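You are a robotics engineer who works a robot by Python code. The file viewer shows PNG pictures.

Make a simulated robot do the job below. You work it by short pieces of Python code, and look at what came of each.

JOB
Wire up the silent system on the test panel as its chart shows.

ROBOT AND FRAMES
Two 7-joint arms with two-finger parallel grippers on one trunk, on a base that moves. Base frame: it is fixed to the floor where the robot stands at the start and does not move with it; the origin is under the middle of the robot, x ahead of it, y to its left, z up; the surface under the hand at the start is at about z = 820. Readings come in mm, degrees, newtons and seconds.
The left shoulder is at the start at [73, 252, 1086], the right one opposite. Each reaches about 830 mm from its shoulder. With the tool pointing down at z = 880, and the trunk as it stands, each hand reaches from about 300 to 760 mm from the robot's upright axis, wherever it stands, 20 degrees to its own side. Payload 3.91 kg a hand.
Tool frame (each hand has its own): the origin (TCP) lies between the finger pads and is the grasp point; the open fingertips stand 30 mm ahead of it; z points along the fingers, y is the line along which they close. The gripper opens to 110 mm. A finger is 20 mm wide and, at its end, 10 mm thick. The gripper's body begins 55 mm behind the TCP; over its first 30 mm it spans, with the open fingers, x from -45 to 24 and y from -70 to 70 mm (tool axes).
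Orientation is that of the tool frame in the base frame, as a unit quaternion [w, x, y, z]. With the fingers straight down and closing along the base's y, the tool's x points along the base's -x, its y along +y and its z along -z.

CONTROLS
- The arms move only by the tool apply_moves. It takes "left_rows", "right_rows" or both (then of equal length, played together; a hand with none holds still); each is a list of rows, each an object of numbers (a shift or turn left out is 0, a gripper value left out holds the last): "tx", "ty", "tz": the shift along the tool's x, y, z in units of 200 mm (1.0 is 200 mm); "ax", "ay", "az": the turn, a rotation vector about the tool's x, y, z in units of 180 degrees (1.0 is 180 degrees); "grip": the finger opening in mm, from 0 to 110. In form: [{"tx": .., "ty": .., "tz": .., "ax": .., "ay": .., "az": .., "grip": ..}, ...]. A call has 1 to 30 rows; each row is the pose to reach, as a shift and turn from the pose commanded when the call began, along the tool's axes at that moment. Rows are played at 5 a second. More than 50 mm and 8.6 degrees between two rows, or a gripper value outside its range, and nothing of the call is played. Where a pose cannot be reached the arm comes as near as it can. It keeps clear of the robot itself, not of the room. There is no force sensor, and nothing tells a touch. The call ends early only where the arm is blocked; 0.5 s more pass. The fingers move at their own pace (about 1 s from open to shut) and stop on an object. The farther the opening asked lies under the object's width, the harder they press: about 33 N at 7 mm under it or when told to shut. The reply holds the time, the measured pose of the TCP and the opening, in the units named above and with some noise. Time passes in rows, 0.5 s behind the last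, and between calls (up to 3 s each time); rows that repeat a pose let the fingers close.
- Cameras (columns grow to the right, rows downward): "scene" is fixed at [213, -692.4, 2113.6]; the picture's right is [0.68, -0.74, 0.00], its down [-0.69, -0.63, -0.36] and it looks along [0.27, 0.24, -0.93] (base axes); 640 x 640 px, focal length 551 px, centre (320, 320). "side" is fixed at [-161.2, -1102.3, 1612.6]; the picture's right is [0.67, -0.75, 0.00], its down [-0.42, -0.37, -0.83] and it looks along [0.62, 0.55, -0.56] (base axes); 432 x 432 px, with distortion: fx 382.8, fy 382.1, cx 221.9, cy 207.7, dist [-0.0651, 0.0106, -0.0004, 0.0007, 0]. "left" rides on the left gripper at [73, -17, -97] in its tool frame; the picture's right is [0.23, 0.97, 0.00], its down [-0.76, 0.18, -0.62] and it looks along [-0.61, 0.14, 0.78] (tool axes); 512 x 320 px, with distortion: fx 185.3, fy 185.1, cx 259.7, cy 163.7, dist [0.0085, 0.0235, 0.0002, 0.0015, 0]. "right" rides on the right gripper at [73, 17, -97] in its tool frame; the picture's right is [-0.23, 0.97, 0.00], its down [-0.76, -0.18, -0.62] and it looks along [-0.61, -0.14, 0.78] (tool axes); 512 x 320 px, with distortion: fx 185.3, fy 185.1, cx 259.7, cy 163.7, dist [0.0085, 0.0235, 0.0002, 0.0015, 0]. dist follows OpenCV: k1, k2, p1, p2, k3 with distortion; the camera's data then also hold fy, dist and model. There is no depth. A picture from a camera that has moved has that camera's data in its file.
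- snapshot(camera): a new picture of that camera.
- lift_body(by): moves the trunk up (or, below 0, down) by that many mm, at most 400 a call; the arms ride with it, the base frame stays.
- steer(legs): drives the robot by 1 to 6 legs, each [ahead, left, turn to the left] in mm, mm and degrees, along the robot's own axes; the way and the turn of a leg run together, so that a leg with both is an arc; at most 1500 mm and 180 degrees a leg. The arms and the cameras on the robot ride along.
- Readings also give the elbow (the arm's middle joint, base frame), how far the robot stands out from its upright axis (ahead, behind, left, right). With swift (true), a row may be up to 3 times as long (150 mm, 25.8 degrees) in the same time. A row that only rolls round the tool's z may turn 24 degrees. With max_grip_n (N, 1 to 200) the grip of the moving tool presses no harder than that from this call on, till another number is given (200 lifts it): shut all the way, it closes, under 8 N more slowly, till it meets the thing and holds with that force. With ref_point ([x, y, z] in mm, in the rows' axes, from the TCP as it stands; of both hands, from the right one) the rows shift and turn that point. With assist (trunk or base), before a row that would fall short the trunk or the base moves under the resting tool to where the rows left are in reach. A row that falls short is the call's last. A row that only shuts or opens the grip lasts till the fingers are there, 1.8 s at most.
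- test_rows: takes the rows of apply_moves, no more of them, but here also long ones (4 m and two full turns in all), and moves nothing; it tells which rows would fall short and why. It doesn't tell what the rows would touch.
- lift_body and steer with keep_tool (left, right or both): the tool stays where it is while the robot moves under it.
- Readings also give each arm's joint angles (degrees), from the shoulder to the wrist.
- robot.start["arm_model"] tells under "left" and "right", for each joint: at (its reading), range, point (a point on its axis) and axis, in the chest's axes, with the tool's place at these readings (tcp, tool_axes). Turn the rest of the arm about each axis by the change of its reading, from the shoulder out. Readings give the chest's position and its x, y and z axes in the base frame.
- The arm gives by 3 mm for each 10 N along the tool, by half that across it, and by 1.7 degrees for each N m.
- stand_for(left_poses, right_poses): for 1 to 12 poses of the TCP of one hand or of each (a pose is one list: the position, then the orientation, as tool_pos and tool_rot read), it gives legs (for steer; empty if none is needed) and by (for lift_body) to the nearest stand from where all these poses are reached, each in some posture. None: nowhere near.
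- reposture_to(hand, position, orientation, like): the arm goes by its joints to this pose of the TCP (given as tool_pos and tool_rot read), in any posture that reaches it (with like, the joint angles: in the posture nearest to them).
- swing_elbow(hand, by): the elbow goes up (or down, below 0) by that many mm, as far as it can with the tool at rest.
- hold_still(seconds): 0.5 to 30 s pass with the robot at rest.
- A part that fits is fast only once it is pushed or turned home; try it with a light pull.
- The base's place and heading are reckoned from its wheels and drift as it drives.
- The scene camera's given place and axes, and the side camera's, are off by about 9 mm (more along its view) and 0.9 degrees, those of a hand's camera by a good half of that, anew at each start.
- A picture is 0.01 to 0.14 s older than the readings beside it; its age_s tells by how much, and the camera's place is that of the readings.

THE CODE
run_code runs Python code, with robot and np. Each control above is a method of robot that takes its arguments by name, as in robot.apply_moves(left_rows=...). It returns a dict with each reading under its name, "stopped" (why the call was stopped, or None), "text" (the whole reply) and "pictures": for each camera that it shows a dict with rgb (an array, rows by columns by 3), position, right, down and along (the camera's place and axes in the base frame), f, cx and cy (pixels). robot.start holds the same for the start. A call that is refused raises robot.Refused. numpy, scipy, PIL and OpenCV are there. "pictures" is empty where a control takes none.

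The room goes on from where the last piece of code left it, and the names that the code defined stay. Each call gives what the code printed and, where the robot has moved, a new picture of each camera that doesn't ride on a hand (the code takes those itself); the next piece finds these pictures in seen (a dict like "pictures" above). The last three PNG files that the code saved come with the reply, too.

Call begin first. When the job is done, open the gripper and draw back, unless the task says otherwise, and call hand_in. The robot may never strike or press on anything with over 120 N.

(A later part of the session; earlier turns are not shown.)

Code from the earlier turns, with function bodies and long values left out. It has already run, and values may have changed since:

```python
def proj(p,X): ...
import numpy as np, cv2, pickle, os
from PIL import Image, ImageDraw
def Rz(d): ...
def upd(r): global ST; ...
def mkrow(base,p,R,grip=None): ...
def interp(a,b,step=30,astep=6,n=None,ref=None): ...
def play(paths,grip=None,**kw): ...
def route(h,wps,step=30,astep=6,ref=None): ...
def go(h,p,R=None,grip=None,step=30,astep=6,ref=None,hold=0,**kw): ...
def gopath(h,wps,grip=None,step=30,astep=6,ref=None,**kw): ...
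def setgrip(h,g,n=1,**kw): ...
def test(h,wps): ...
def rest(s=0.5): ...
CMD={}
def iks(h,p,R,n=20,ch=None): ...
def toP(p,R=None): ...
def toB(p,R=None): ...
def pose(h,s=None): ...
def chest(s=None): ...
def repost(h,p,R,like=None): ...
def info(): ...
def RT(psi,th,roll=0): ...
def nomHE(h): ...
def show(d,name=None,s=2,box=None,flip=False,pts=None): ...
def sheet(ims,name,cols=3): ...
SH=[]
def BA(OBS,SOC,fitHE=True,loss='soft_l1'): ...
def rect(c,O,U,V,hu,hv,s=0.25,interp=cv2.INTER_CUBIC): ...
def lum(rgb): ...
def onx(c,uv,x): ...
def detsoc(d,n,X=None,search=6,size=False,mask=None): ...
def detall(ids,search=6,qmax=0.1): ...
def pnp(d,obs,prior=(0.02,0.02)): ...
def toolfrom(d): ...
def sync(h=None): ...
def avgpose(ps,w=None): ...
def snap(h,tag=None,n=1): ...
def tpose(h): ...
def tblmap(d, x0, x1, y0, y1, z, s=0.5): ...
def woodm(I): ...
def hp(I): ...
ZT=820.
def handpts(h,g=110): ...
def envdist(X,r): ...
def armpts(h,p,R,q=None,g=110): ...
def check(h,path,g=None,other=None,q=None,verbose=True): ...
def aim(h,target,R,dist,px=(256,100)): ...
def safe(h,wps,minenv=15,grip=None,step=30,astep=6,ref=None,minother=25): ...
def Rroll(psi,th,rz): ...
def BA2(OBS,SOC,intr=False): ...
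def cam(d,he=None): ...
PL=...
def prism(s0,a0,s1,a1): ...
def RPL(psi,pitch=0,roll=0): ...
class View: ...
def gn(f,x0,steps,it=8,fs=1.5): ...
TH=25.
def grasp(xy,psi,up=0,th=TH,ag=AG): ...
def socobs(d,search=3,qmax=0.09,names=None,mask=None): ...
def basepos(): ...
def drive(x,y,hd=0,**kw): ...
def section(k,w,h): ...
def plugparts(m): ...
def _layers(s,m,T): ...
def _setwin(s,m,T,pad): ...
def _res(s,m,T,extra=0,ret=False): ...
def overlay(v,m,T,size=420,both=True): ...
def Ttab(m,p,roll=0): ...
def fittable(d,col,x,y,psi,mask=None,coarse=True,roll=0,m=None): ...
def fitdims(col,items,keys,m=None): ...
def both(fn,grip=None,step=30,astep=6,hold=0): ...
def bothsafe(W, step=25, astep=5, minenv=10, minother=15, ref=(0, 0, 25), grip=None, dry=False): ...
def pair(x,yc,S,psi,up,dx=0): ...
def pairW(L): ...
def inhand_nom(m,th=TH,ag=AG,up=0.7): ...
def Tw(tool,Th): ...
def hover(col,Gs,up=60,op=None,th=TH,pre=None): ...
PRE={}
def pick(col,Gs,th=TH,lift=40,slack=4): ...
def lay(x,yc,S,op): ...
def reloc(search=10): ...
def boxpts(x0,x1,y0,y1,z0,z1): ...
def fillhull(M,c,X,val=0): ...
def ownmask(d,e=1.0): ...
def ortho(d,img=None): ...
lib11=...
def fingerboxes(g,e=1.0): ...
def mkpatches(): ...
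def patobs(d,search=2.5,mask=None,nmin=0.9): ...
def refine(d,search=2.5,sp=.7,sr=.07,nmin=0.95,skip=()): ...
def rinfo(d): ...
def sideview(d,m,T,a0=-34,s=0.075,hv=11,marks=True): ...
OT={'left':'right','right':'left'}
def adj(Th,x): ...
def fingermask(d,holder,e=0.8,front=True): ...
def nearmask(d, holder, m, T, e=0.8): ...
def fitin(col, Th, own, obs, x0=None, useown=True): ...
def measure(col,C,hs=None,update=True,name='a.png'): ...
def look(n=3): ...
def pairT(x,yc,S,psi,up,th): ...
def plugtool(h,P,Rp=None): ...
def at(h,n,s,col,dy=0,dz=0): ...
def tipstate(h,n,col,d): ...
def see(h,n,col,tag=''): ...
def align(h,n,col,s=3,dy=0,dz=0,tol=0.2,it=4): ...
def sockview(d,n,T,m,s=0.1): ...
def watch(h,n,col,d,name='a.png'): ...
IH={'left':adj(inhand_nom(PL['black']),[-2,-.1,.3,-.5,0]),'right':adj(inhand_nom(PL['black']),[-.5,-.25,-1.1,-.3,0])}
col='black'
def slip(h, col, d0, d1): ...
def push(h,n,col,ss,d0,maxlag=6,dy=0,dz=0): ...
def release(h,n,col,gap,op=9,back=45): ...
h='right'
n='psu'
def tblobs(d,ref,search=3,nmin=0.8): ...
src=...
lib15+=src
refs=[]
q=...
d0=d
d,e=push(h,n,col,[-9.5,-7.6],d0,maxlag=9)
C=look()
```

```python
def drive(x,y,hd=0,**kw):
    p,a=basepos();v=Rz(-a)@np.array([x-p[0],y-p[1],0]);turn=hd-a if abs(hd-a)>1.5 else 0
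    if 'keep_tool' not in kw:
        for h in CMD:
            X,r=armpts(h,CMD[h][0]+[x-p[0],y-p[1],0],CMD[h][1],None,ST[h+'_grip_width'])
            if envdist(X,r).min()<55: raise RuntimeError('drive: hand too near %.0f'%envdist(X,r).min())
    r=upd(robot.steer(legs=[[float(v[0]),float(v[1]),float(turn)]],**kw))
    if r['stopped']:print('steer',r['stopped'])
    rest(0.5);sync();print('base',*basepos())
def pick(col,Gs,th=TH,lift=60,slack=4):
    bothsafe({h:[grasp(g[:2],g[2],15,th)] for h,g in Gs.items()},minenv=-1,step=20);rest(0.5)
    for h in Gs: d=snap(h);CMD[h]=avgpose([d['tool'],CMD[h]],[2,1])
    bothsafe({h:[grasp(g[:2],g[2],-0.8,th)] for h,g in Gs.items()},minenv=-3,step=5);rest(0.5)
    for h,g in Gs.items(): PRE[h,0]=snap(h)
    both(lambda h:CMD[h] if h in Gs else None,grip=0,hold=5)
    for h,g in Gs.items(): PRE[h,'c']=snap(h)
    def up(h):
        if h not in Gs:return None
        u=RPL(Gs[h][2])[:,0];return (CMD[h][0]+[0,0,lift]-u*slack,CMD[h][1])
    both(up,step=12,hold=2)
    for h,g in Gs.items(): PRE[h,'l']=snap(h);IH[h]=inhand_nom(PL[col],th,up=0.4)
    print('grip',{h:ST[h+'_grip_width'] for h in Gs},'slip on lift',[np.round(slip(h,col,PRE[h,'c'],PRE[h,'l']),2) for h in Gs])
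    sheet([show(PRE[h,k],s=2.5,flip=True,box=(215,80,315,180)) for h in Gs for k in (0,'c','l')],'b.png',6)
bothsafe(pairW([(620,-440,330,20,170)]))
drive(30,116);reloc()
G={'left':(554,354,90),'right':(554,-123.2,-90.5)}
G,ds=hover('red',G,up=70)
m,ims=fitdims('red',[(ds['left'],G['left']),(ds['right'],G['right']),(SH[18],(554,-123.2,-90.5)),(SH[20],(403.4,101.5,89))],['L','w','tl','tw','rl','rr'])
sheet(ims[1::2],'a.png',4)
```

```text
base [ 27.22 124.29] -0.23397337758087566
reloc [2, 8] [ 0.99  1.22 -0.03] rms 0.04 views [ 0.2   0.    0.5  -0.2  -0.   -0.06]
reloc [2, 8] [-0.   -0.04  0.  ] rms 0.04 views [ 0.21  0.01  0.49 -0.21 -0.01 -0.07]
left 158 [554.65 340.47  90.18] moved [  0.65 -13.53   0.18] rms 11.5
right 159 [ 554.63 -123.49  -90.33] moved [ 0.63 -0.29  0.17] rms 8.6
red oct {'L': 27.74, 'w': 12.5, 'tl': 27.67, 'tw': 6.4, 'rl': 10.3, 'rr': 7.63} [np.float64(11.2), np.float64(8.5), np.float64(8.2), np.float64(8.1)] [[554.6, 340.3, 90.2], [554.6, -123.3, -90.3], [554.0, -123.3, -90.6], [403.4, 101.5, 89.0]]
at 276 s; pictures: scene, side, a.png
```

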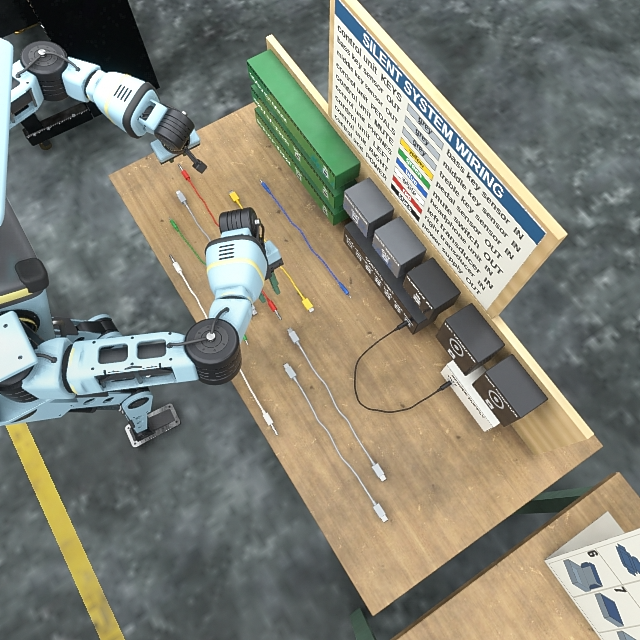

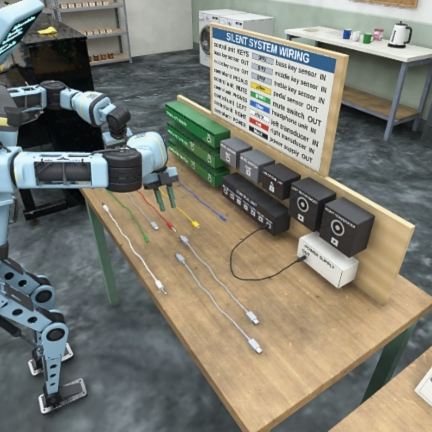

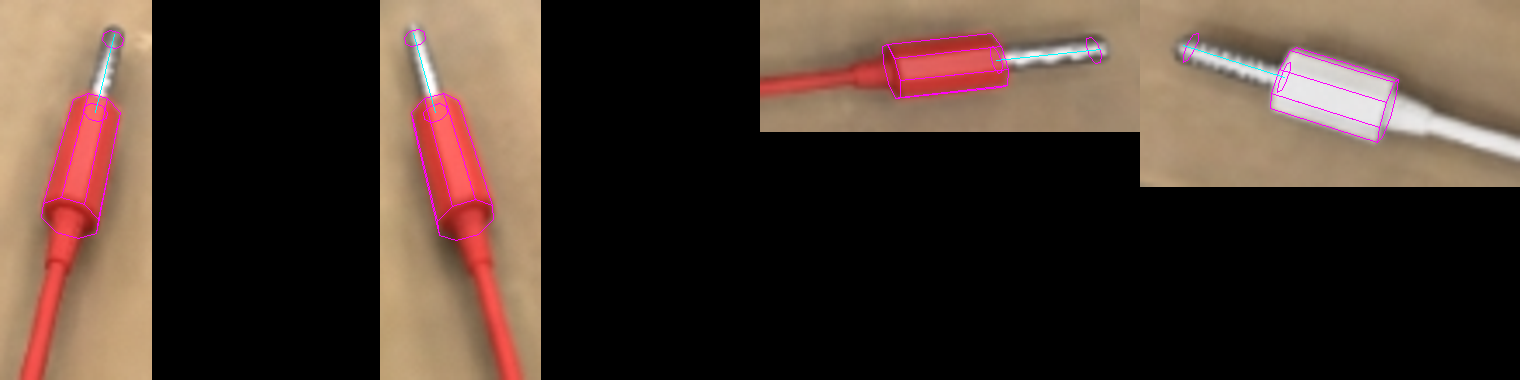

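```python
PL['red'].update(w=13,h=13,L=28,tw=6.35,th=6.35,tl=28,rl=10.3,rr=7.6)
col='red';pick(col,G)
bothsafe(pairW([(545,108,430,65,130),(530,108,350,30,160),(520,108,240,0,170)]))
drive(130,-440);reloc()
bothsafe(pairT(640,-330,175,-28,85,32));rest(0.5)
C=look();measure(col,C,update=False)
sheet([show(d,s=1.5,flip=True) for d in C.values()],'c.png',2)
```

```text
grip {'left': 11.8, 'right': 12.0} slip on lift [array([6.72, 0.48]), array([5.34, 0.4 ])]
base [ 135.24 -447.45] -0.965627570074
reloc [11, 4] [-3.14  5.94 -0.03] rms 0.11 views [ 0.1   0.11  0.18 -0.1  -0.1   0.75]
reloc [11, 4] [ 0.    0.01 -0.  ] rms 0.12 views [ 0.1   0.11  0.18 -0.1  -0.11  0.74]
left#170 n=4+17 corr [-0.32  1.07 -0.56] sd [0.25 0.19 0.2 ] rms 0.04
right#171 n=4+13 corr [-0.7   1.15  0.22] sd [0.09 0.18 0.18] rms 0.06
left d(a,b,c,pitch,yaw) [-0.28 -0.23  0.19  0.15 -0.03] sd [0.04 0.05 0.03 0.06 0.08] [20.1, 18.2] tip dz 0.26
right d(a,b,c,pitch,yaw) [ 1.15 -0.2   0.17  1.49 -0.03] sd [0.03 0.06 0.02 0.06 0.09] [15.2, 14.8] tip dz 0.89
at 296 s; pictures: scene, side, b.png, a.png, c.png
```

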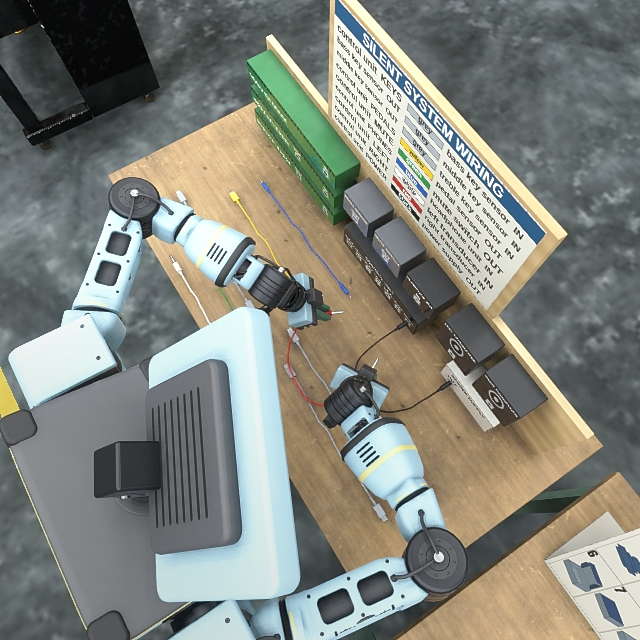

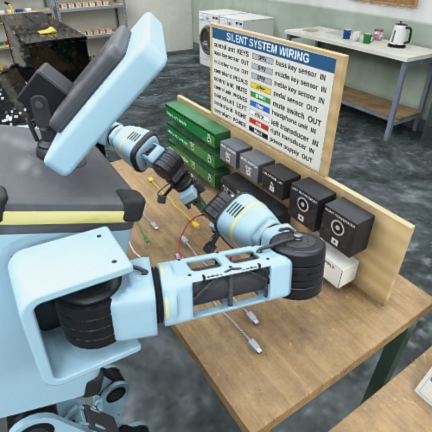

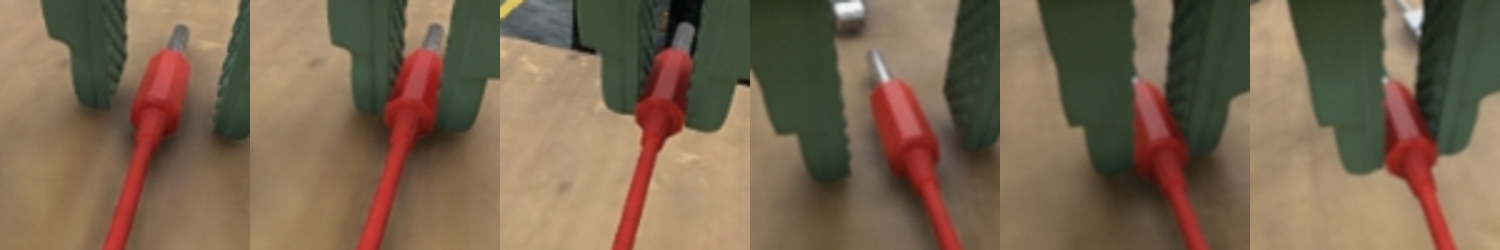

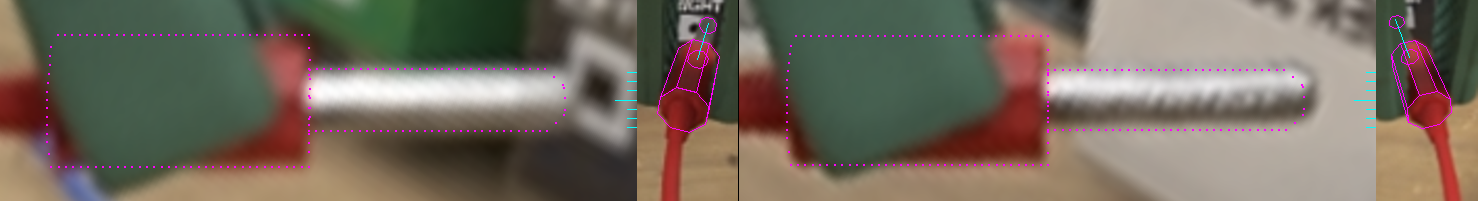

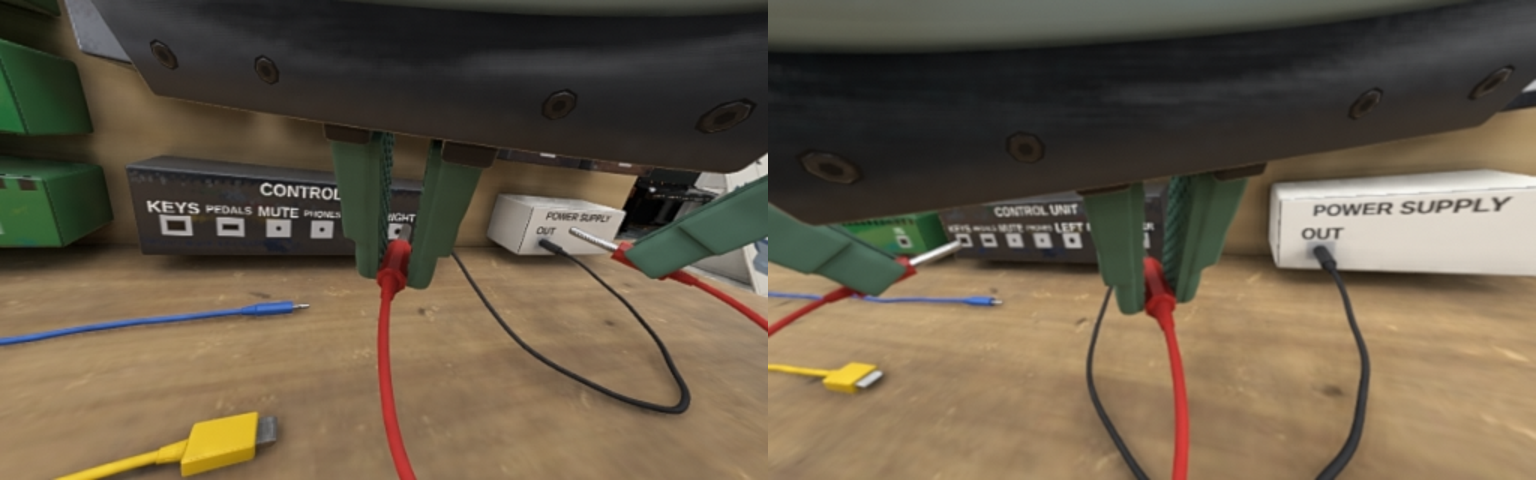

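```python
bothsafe(pairT(610,-280,175,-28,75,27));rest(0.5)
C=look();measure(col,C,update=False)
```

```text
left#172 n=6+14 corr [-0.24  1.04 -0.72] sd [0.18 0.19 0.22] rms 0.07
right#173 n=3+6 corr [0.29 0.09 0.19] sd [0.1  0.22 0.21] rms 0.04
left d(a,b,c,pitch,yaw) [-0.49 -0.17  0.16 -0.24  0.02] sd [0.03 0.05 0.03 0.07 0.08] [11.9, 13.1] tip dz 0.04
right d(a,b,c,pitch,yaw) [ 1.23 -0.3  -0.45  1.69  0.15] sd [0.03 0.06 0.03 0.06 0.1 ] [21.7, 11.2] tip dz 0.37
at 298 s; pictures: scene, side, a.png
```

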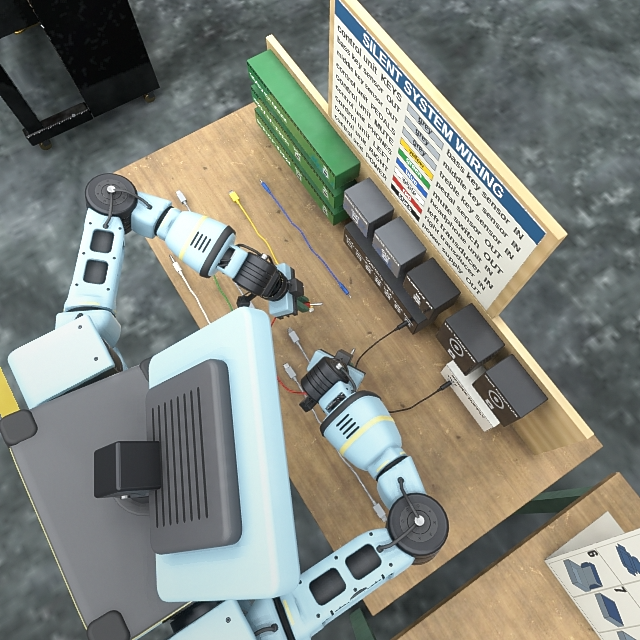

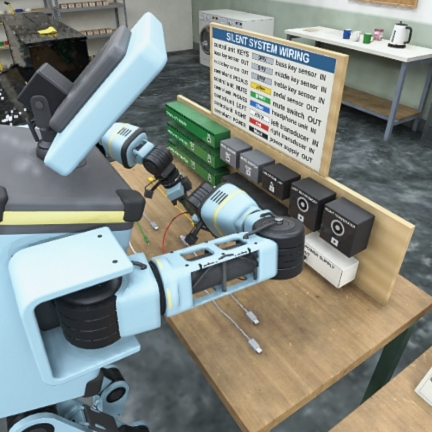

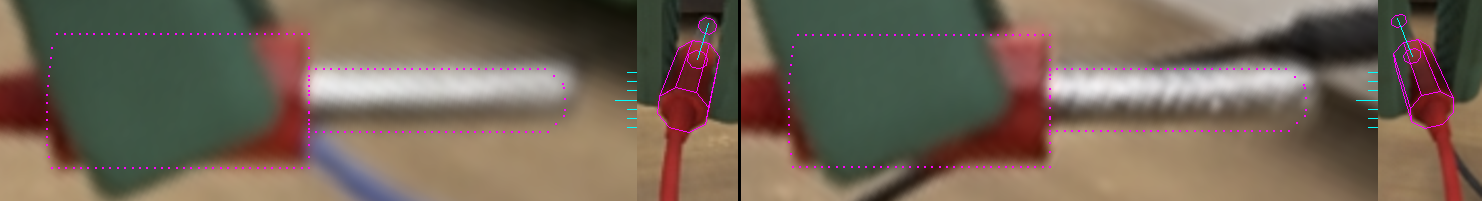

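```python
PL['red']['tl']=28.6
IH={'left':adj(IH['left'],[-.4,-.2,.3,.6,0]),'right':adj(IH['right'],[1.2,-.25,.15,1.9,0])}
def insert(h,n,col,step=3.,maxlag=6.5,dy=0,dz=0):
    global d0
    tl=PL[col]['tl']
    align(h,n,col,10,dy,dz,it=1);d0,e=align(h,n,col,3,dy,dz,tol=.35,it=3)
    d,e=push(h,n,col,[0,-2,-4],d0,maxlag=3.0,dy=dy,dz=dz)
    if e[0]>-1.6: print('NOT ENTERED');return d,e
    ss=list(np.arange(-4-step,-tl-3,-step))+[-tl-3.5,-tl-5.5,-tl-7.2]
    return push(h,n,col,ss,d0,maxlag=maxlag,dy=dy,dz=dz)
h='left';n='RIGHT'
bothsafe({'left':[grasp((660,-260),-10,100),at(h,n,40,col)],'right':[grasp((660,-450),15,120),grasp((690,-520),20,130,30)]});rest()
d,e=insert(h,n,col)
o=watch(h,n,col,d)
```

```text
align RIGHT gap 11.09 dy -0.41 dz 0.95 rot [ 0.02 -0.37 -0.07] | n=4+24 sd [0.16 0.07 0.09] rms 0.10 g 11.8
align RIGHT gap 3.54 dy -0.09 dz -0.51 rot [-0.16  0.33 -0.08] | n=4+24 sd [0.15 0.07 0.08] rms 0.12 g 11.8
align RIGHT gap 2.12 dy 0.59 dz -0.59 rot [ 0.33  0.09 -0.08] | n=5+24 sd [0.13 0.06 0.08] rms 0.12 g 11.8
align RIGHT gap 2.67 dy -0.15 dz 0.74 rot [-0.42 -0.06  0.42] | n=5+24 sd [0.13 0.06 0.08] rms 0.11 g 11.8
cmd 0.0 gap 0.38 lag 0.38 dy 0.62 dz -0.63 rot [ 0.32  0.09 -0.09] slip -0.00 (0.99) n=5+24 sdx 0.13 g 11.8
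cmd -2.0 gap -1.47 lag 0.53 dy 0.21 dz -0.00 rot [ 0.29  0.03 -0.14] slip -0.03 (0.96) n=5+24 sdx 0.13 g 11.8
cmd -4.0 gap -4.53 lag -0.53 dy 0.09 dz 0.20 rot [ 0.28  0.01 -0.16] slip -0.16 (0.95) n=5+24 sdx 0.14 g 11.8
cmd -7.0 gap -7.40 lag -0.40 dy 0.14 dz 0.19 rot [ 0.26  0.07 -0.16] slip -0.16 (0.92) n=5+14 sdx 0.13 g 11.8
cmd -10.0 gap -8.93 lag 1.07 dy -0.13 dz 0.30 rot [ 0.3  -0.11 -0.1 ] slip -0.13 (0.88) n=5+24 sdx 0.13 g 11.8
cmd -13.0 gap -11.64 lag 1.36 dy -0.11 dz 0.30 rot [ 0.3   0.09 -0.15] slip 0.13 (0.80) n=5+24 sdx 0.12 g 11.8
cmd -16.0 gap -14.51 lag 1.49 dy -0.11 dz 0.31 rot [ 0.28 -0.01 -0.2 ] slip 0.10 (0.71) n=5+23 sdx 0.12 g 11.8
cmd -19.0 gap -17.02 lag 1.98 dy -0.11 dz 0.31 rot [ 0.26  0.13 -0.21] slip 0.17 (0.72) n=5+24 sdx 0.11 g 11.8
cmd -22.0 gap -18.11 lag 3.89 dy -0.11 dz 0.30 rot [ 0.35  0.35 -0.11] slip 0.30 (0.66) n=5+23 sdx 0.11 g 11.8
cmd -25.0 gap -21.45 lag 3.55 dy -0.08 dz 0.28 rot [ 0.11  0.3  -0.27] slip 0.52 (0.60) n=4+13 sdx 0.11 g 11.8
cmd -28.0 gap -24.49 lag 3.51 dy -0.14 dz 0.27 rot [ 0.13  0.43 -0.2 ] slip 0.65 (0.57) n=4+22 sdx 0.10 g 11.8
cmd -31.0 gap -27.08 lag 3.92 dy -0.18 dz 0.30 rot [ 0.08  0.29 -0.32] slip 1.27 (0.53) n=4+23 sdx 0.10 g 11.8
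cmd -32.1 gap -28.70 lag 3.40 dy -0.15 dz 0.27 rot [ 0.14  0.28 -0.18] slip 1.34 (0.52) n=4+24 sdx 0.10 g 11.8
cmd -34.1 gap -28.72 lag 5.38 dy -0.13 dz 0.21 rot [ 0.16  0.47 -0.16] slip 0.95 (0.55) n=4+23 sdx 0.10 g 11.8
cmd -35.8 gap -28.73 lag 7.07 dy -0.14 dz 0.16 rot [ 0.21  0.63 -0.11] slip 1.22 (0.53) n=4+23 sdx 0.10 g 11.8
at 320 s; pictures: scene, side, a.png
```

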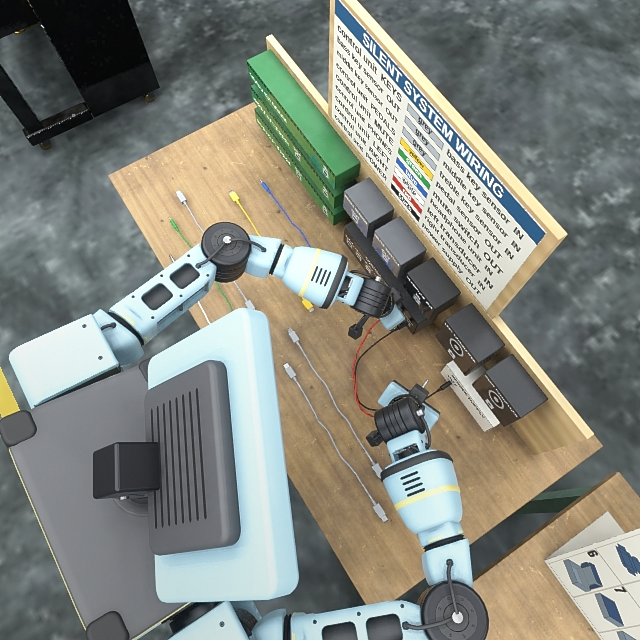

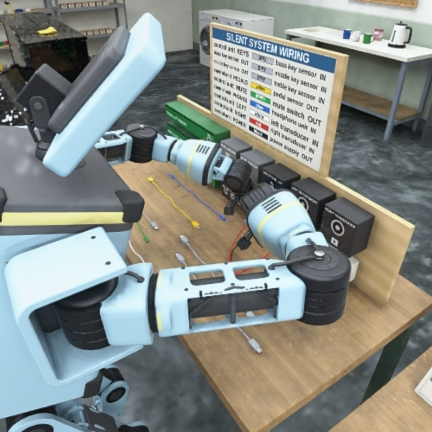

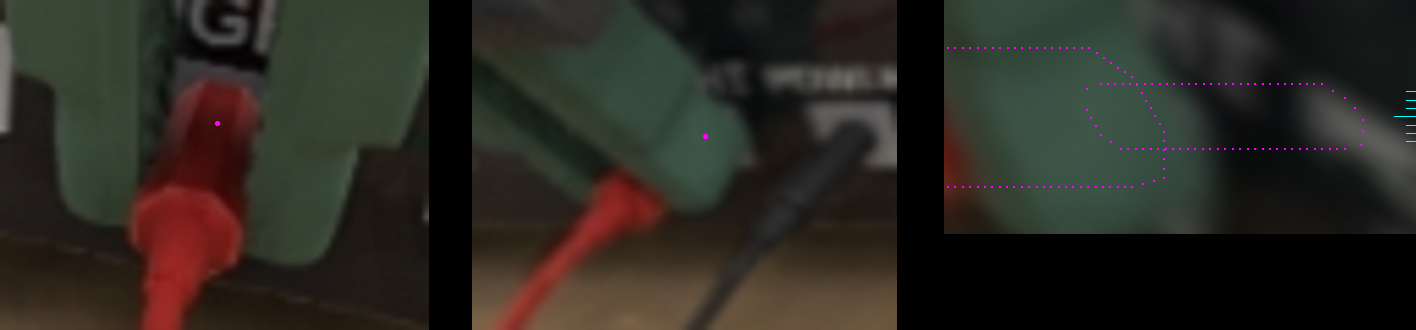

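```python
def align(h,n,col,s=3,dy=0,dz=0,tol=0.2,it=4):
    for k in range(it):
        go(h,*at(h,n,s,col,dy,dz),step=6,hold=2);d,e=see(h,n,col,'align')
        if d['corr'] is None: raise RuntimeError('not located')
        CMD[h]=avgpose([d['tool'],CMD[h]],[1,0.0] if np.linalg.norm(e-[s,dy,dz])>1.8 else [1,1])
        if abs(e[1]-dy)<tol and abs(e[2]-dz)<tol and abs(e[0]-s)<1:break
    return d,e
def push(h,n,col,ss,d0,maxlag=6,dy=0,dz=0):
    out=[]
    for s in ss:
        go(h,*at(h,n,s,col,dy,dz),step=1,hold=2);d=snap(h,n=2);refine(d,skip=(n,));e,rv=tipstate(h,n,col,d);sl=slip(h,col,d0,d)
        out.append('%.1f>%.1f(%.1f,%.1f)'%(s,*e))
        if e[0]-s>maxlag or (abs(sl[0])>2.5 and sl[1]>0.8):break
    print(' '.join(out),'| rot',rv,'slip %.2f (%.2f) n=%d+%d sdx %.2f g %.1f'%(*sl,len(d['obs']),len(d['pobs']),-1 if d['sd'] is None else d['sd'][0],d['grip']))
    return d,e
def insert(h,n,col,step=3.,maxlag=6.5,dy=0,dz=0):
    global d0
    tl=PL[col]['tl']
    align(h,n,col,12,dy,dz,it=1);align(h,n,col,7,dy,dz,it=1);d0,e=align(h,n,col,3,dy,dz,tol=.5,it=3)
    d,e=push(h,n,col,[0,-2,-4],d0,maxlag=3.0,dy=dy,dz=dz)
    if e[0]>-1.6: print('NOT ENTERED');return d,e
    ss=list(np.arange(-4-step,-tl-3,-step))+[-tl-3.5,-tl-5.5,-tl-7.2]
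    return push(h,n,col,ss,d0,maxlag=maxlag,dy=dy,dz=dz)
def finish(h,n,col,e,op=9):
    g=e[0]
    if g>-PL[col]['tl']+1.0: raise RuntimeError('not home')
    d,e2=push(h,n,col,[g,g+1.8],d0,maxlag=9)
    if e2[0]-g>0.6: raise RuntimeError('came loose')
    release(h,n,col,g,op)
finish(h,n,col,e)
h='right';n='rtr'
bothsafe({'left':[grasp((690,-280),-15,140,25)],'right':[at(h,n,45,col)]});rest()
d,e=insert(h,n,col)
o=watch(h,n,col,d)
sheet([show(q,s=1.5,flip=True) for q in (o,d)],'b.png',2)
```

```text
-28.7>-28.6(-0.2,0.3) -26.9>-28.7(-0.1,0.4) | rot [-0.01 -0.34 -0.21] slip 0.95 (0.56) n=4+23 sdx 0.10 g 11.8
align rtr gap 11.33 dy 1.24 dz 1.03 rot [-0.09  0.12  0.27] | n=1+9 sd [0.17 0.13 0.12] rms 0.04 g 12.0
align rtr gap 7.24 dy -0.51 dz 1.07 rot [-0.06  0.11 -0.25] | n=1+10 sd [0.15 0.12 0.11] rms 0.03 g 12.0
align rtr gap 2.69 dy 0.50 dz -0.50 rot [-0.06  0.1  -0.22] | n=1+10 sd [0.15 0.11 0.11] rms 0.06 g 12.0
align rtr gap 3.60 dy -0.41 dz 0.18 rot [ 0.22 -0.13  0.09] | n=1+9 sd [0.16 0.12 0.12] rms 0.06 g 12.0
0.0>0.1(-0.3,-1.0) -2.0>-1.8(-0.3,0.0) -4.0>-3.3(0.1,-0.2) | rot [ 0.2  -0.08  0.11] slip -0.10 (0.98) n=1+9 sdx 0.15 g 12.0
-7.0>-6.7(-0.0,-0.3) -10.0>-9.1(0.1,-0.4) -13.0>-12.8(0.2,-0.3) -16.0>-14.8(0.2,-0.2) -19.0>-17.2(0.2,-0.4) -22.0>-18.6(0.2,-0.3) -25.0>-22.1(0.2,-0.3) -28.0>-25.1(0.2,-0.3) -31.0>-28.7(0.2,-0.4) -32.1>-29.1(0.1,-0.4) -34.1>-29.2(0.2,-0.5) -35.8>-29.2(0.1,-0.6) | rot [0.22 0.81 0.09] slip -0.28 (0.95) n=0+5 sdx 0.16 g 12.0
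at 349 s; pictures: scene, side, a.png, b.png
```

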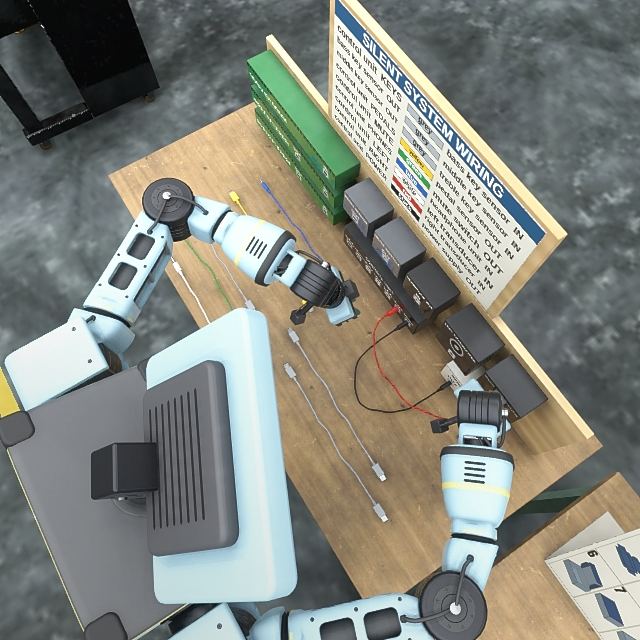

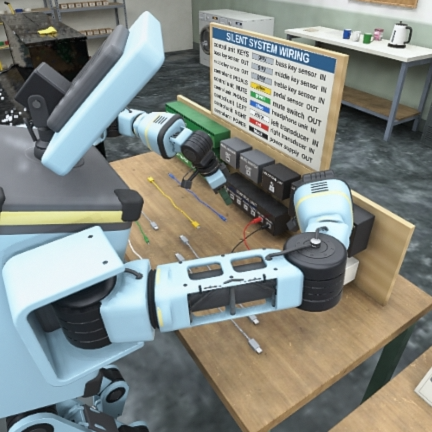

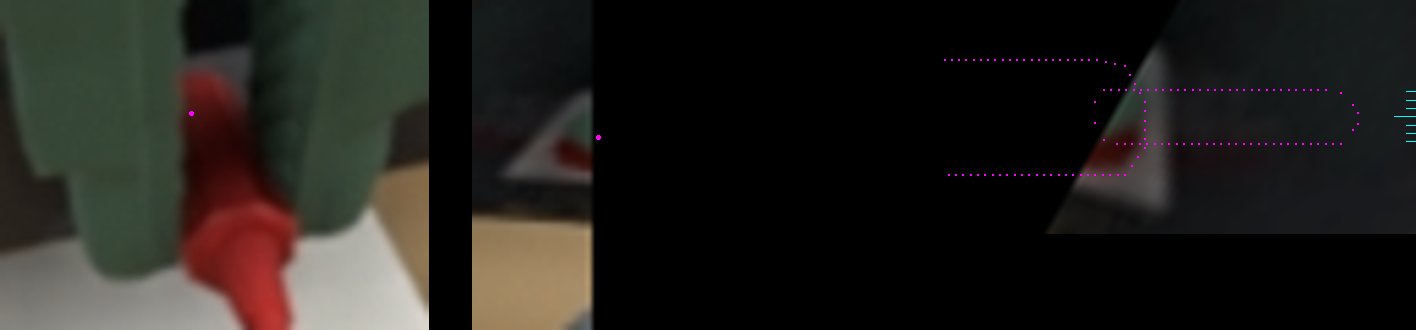

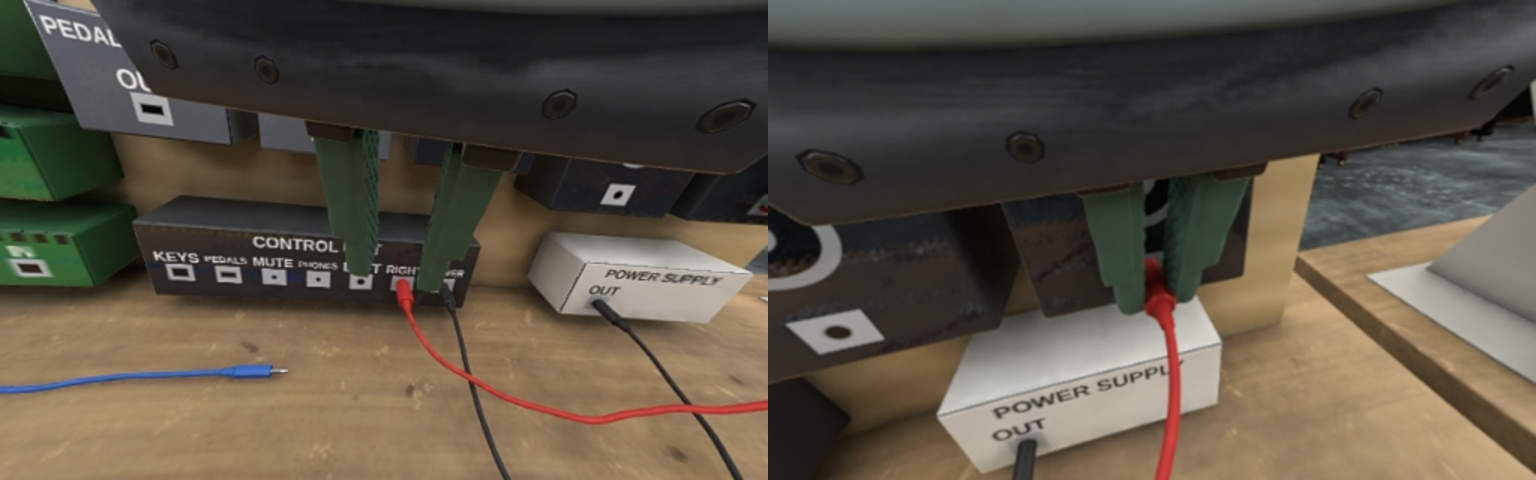

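```python
finish(h,n,col,e)
bothsafe({'left':[grasp((620,-275),20,220,25)],'right':[grasp((660,-610),-20,230,25)]})
drive(-70,-130);reloc()
col='white';G={'left':(403.4,101.5,89),'right':(400.3,-361,-90)}
G,ds=hover(col,G,up=70,op=26);info()
sheet([show(q,s=1.5,flip=True) for q in ds.values()],'b.png',2)
```

```text
-29.2>-29.1(0.1,-0.3) -27.4>-29.2(0.1,-0.3) | rot [ 0.37 -0.28  0.15] slip -0.28 (0.96) n=0+5 sdx 0.16 g 12.0
base [ -81.1  -130.65] -0.8921840231685305
reloc [9, 9] [ 0.35  1.7  -0.07] rms 0.07 views [ 0.18 -0.16  0.15 -0.18  0.17  0.21]
reloc [9, 8] [ 0.07 -0.27  0.02] rms 0.03 views [ 0.13 -0.15  0.17 -0.13  0.15  0.12]
left 220 [403.14 101.03  89.48] moved [-0.26 -0.47  0.48] rms 11.3
right 221 [ 398.89 -362.5   -90.35] moved [-1.41 -1.5  -0.35] rms 8.2
left [401.25  89.96 919.5 ] err [-1.96 -0.43 -1.92] 0.29 g 26.1 q [ 102.8   34.   -97.7  100.3   72.  -102.7  157. ] elb [ 262.39  279.39 1152.4 ]
right [ 401.95 -349.05  921.8 ] err [1.65 0.84 0.38] 0.28 g 25.9 q [ 106.    31.1 -101.5   98.3   74.7 -100.3  157.9] elb [ 259.8 -532.7 1167.1]
base [ -80.7  -129.12] -15.6 chest [ -53.19 -129.58 1200.4 ] trunk [-452.0, 62.0] t 366.2
at 366 s; pictures: scene, side, a.png, b.png
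```

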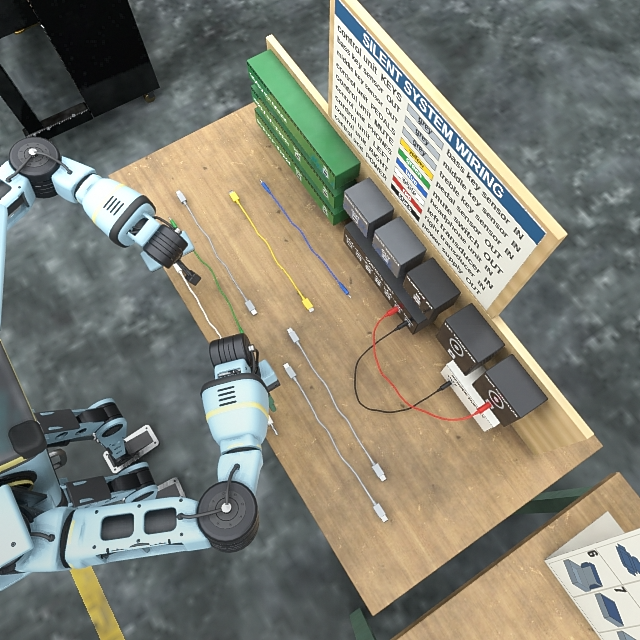

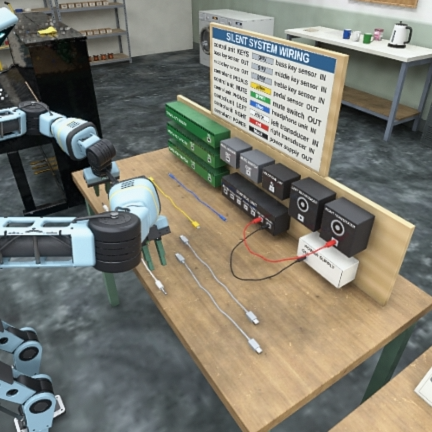

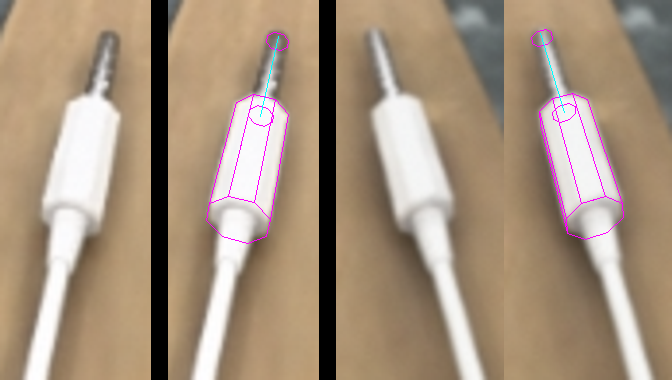

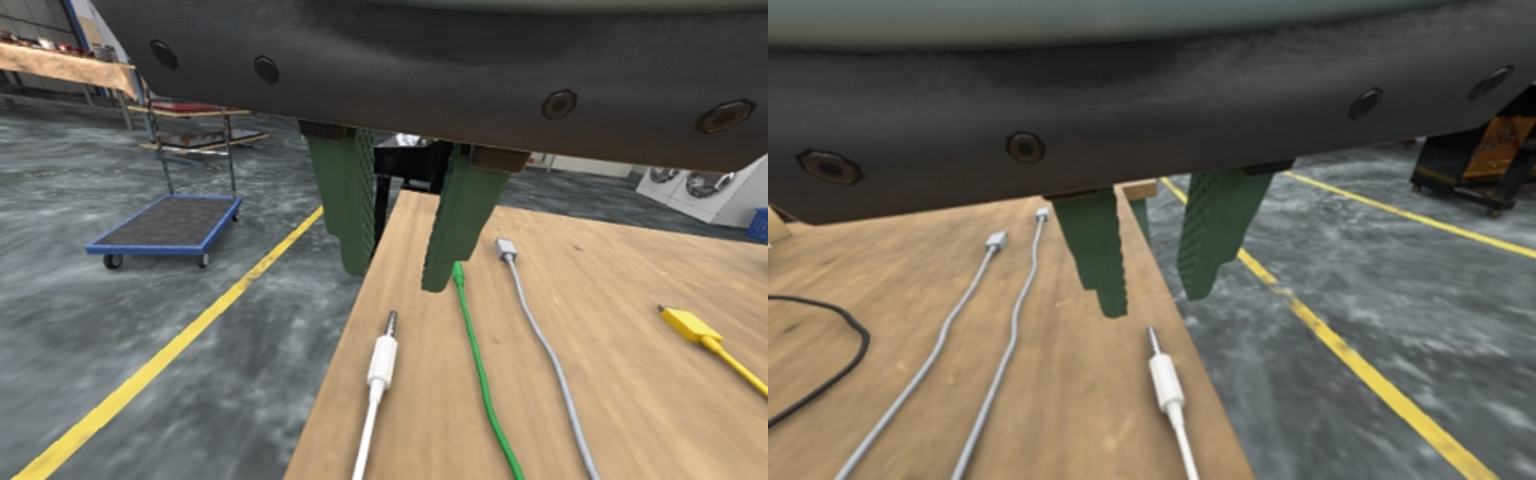

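```python
pick(col,G,lift=70)
bothsafe(pairW([(430,-130,430,65,130),(440,-130,350,30,160),(440,-130,240,0,170)]))
drive(120,-350);reloc()
bothsafe(pairT(615,-230,175,-28,80,28));rest(0.5)
C=look();measure(col,C,update=False)
```

```text
grip {'left': 11.8, 'right': 11.9} slip on lift [array([5.23, 0.49]), array([-0.04,  0.64])]
base [ 122.42 -352.08] -1.2426729684581428
reloc [10, 4] [-0.25  0.19 -0.13] rms 0.15 views [ 0.14  0.25  0.05 -0.14 -0.25 -0.23]
reloc [10, 4] [ 0.   -0.02  0.  ] rms 0.15 views [ 0.14  0.25  0.05 -0.14 -0.25 -0.23]
left#232 n=5+9 corr [-0.29 -0.17  0.19] sd [0.15 0.2  0.21] rms 0.06
right#233 n=3+5 corr [-0.59 -0.57  0.4 ] sd [0.11 0.25 0.21] rms 0.06
left d(a,b,c,pitch,yaw) [ 0.29 -0.07 -0.17 -1.04 -0.05] sd [0.05 0.06 0.04 0.08 0.09] [15.2, 27.8] tip dz -0.69
right d(a,b,c,pitch,yaw) [ 1.08 -0.14  2.79  2.81 -0.2 ] sd [0.04 0.07 0.02 0.06 0.11] [24.8, 21.3] tip dz 4.19
at 383 s; pictures: scene, side, b.png, a.png
```

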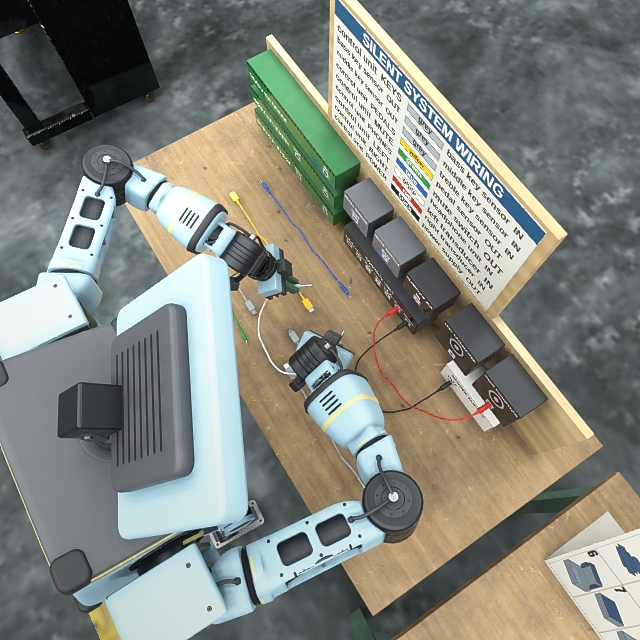

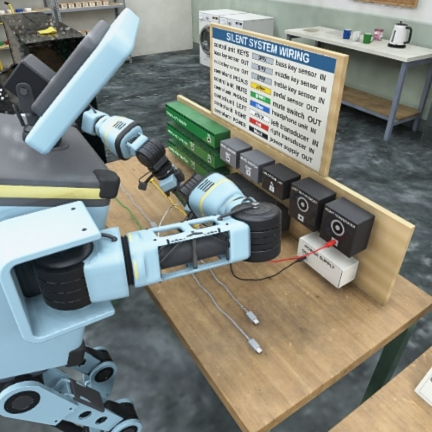

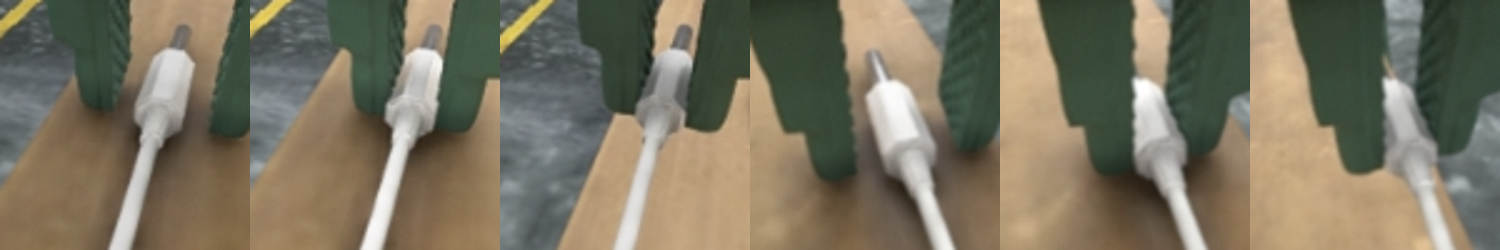

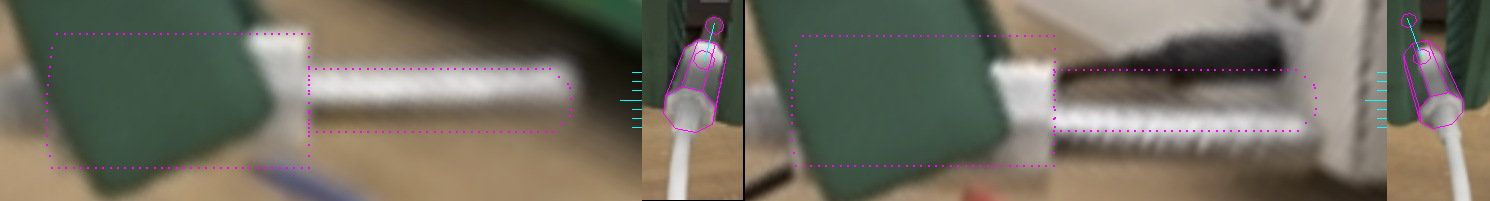

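```python
def sv2(col,C,X=None,name='a.png',hs=('left','right')):
    m=PL[col];ims=[]
    for h in hs:
        Th=adj(IH[h],X[h]) if X else IH[h];T=Tw(C[h]['tool'],Th)
        sv=sideview(C[OT[h]],m,T,a0=-32,s=0.06,hv=9.5);ov=overlay(View(C[h],m,T,3),m,T,sv.height,True)
        S=Image.new('RGB',(sv.width+2*ov[0].width,sv.height));S.paste(sv,(0,0));S.paste(ov[0],(sv.width,0));S.paste(ov[1],(sv.width+ov[0].width,0));ims.append(S)
    sheet(ims,name,1)
X={'left':[.3,-.15,.2,0,0],'right':[1,-.2,0,0,0]}
sv2(col,C,X)
bothsafe(pairT(640,-200,175,-28,80,33));rest(0.5)
C=look();sv2(col,C,X,'b.png')
```

```text
left#234 n=5+8 corr [-0.17  0.16  0.57] sd [0.14 0.17 0.18] rms 0.04
right#235 n=3+4 corr [-0.58 -0.15  0.27] sd [0.27 0.2  0.22] rms 0.04
at 384 s; pictures: scene, side, a.png, b.png
```

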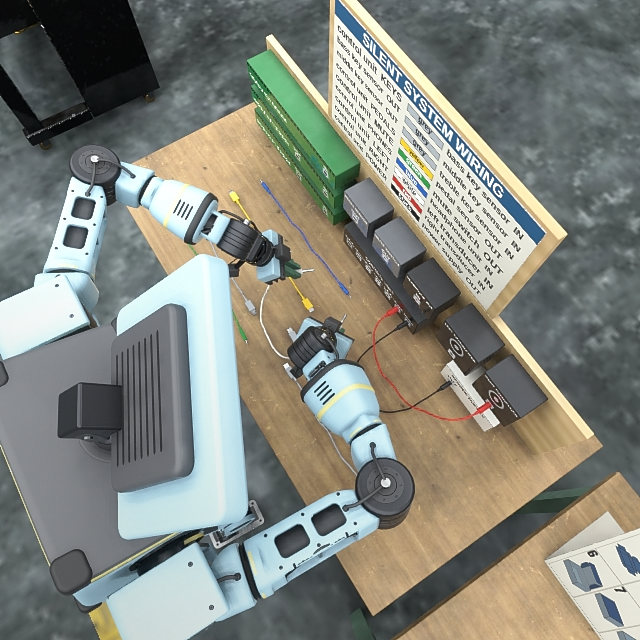

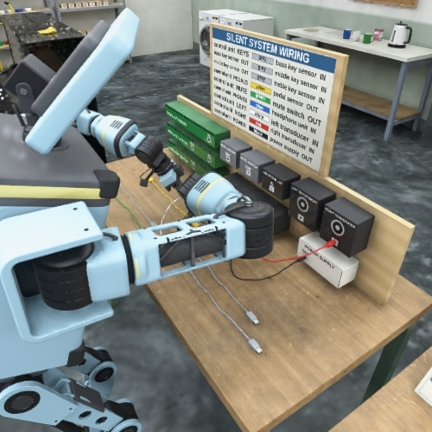

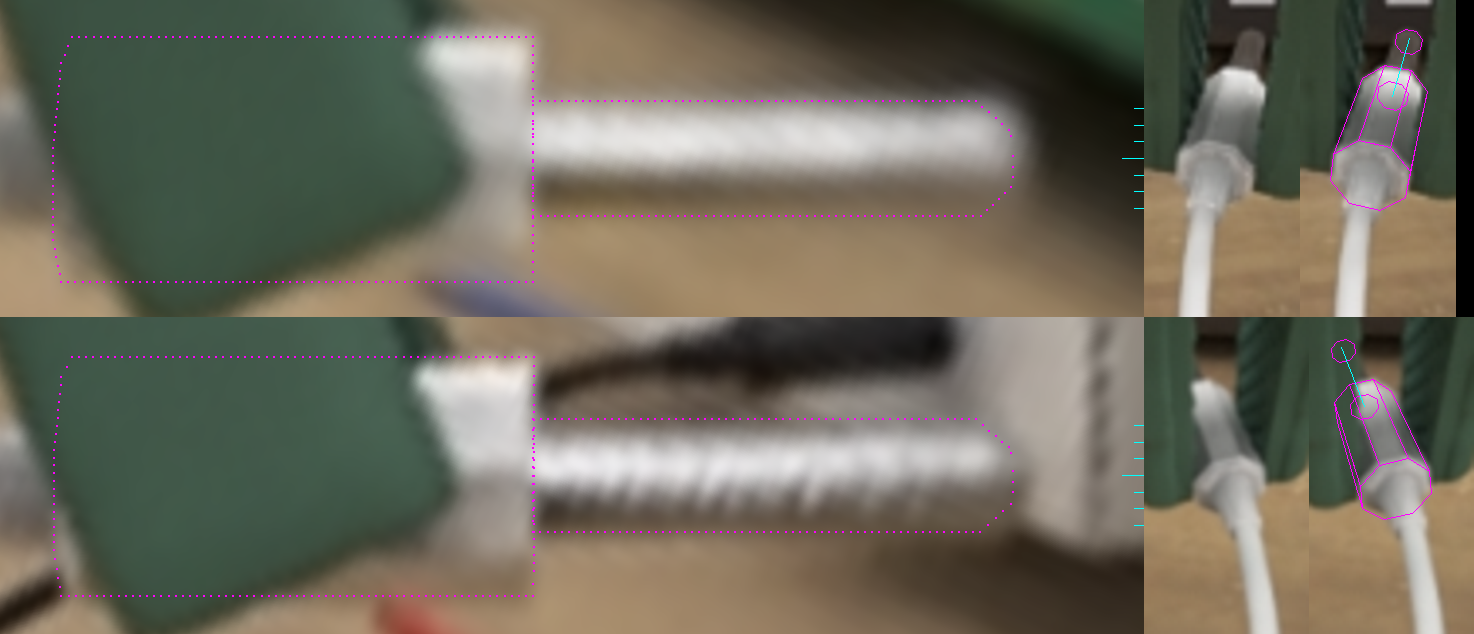

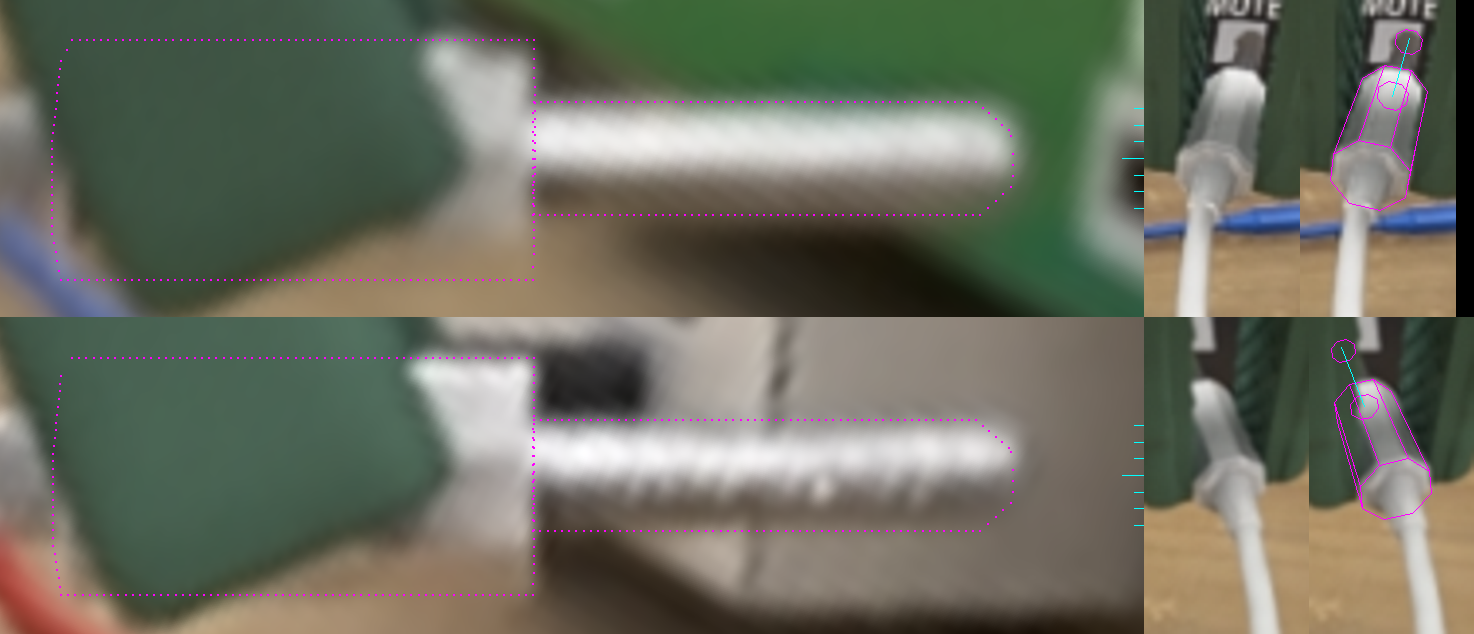

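```python
IH={h:adj(IH[h],X[h]) for h in IH}
h='left';n='LEFT'
bothsafe({'left':[grasp((650,-200),-10,110),at(h,n,40,col)],'right':[grasp((650,-400),15,140),grasp((690,-475),10,160,27)]});rest()
d,e=insert(h,n,col)
o=watch(h,n,col,d)
```

```text
align LEFT gap 11.54 dy 0.68 dz -0.49 rot [-0.05  0.18 -0.19] | n=3+17 sd [0.09 0.07 0.06] rms 0.11 g 11.8
align LEFT gap 6.98 dy 0.21 dz -0.46 rot [ 0.4  -0.07  0.31] | n=3+17 sd [0.09 0.07 0.06] rms 0.10 g 11.8
align LEFT gap 2.35 dy 0.78 dz 0.82 rot [-0.12 -0.2   0.02] | n=3+18 sd [0.08 0.06 0.06] rms 0.11 g 11.8
align LEFT gap 2.94 dy 0.19 dz 0.56 rot [-0.11 -0.21  0.02] | n=3+18 sd [0.08 0.06 0.06] rms 0.11 g 11.8
align LEFT gap 3.13 dy -0.19 dz -0.88 rot [ 0.15  0.26 -0.08] | n=3+17 sd [0.09 0.07 0.06] rms 0.11 g 11.8
0.0>0.5(-0.3,-0.2) -2.0>-1.0(-0.2,0.1) -4.0>-3.3(-0.2,0.3) | rot [-0.09 -0.21  0.03] slip 0.23 (0.98) n=4+18 sdx 0.08 g 11.8
-7.0>-6.7(-0.2,0.3) -10.0>-9.4(-0.1,0.5) -13.0>-10.8(-0.1,0.5) -16.0>-14.8(-0.1,0.5) -19.0>-16.8(-0.1,0.5) -22.0>-17.6(-0.1,0.5) -25.0>-20.4(-0.1,0.5) -28.0>-23.2(-0.1,0.5) -31.0>-26.5(-0.1,0.5) -32.1>-28.4(-0.1,0.4) -34.1>-28.9(-0.1,0.4) -35.8>-28.9(-0.1,0.4) | rot [-0.06  0.33 -0.04] slip 0.30 (0.94) n=4+21 sdx 0.06 g 11.8
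at 408 s; pictures: scene, side, a.png
```

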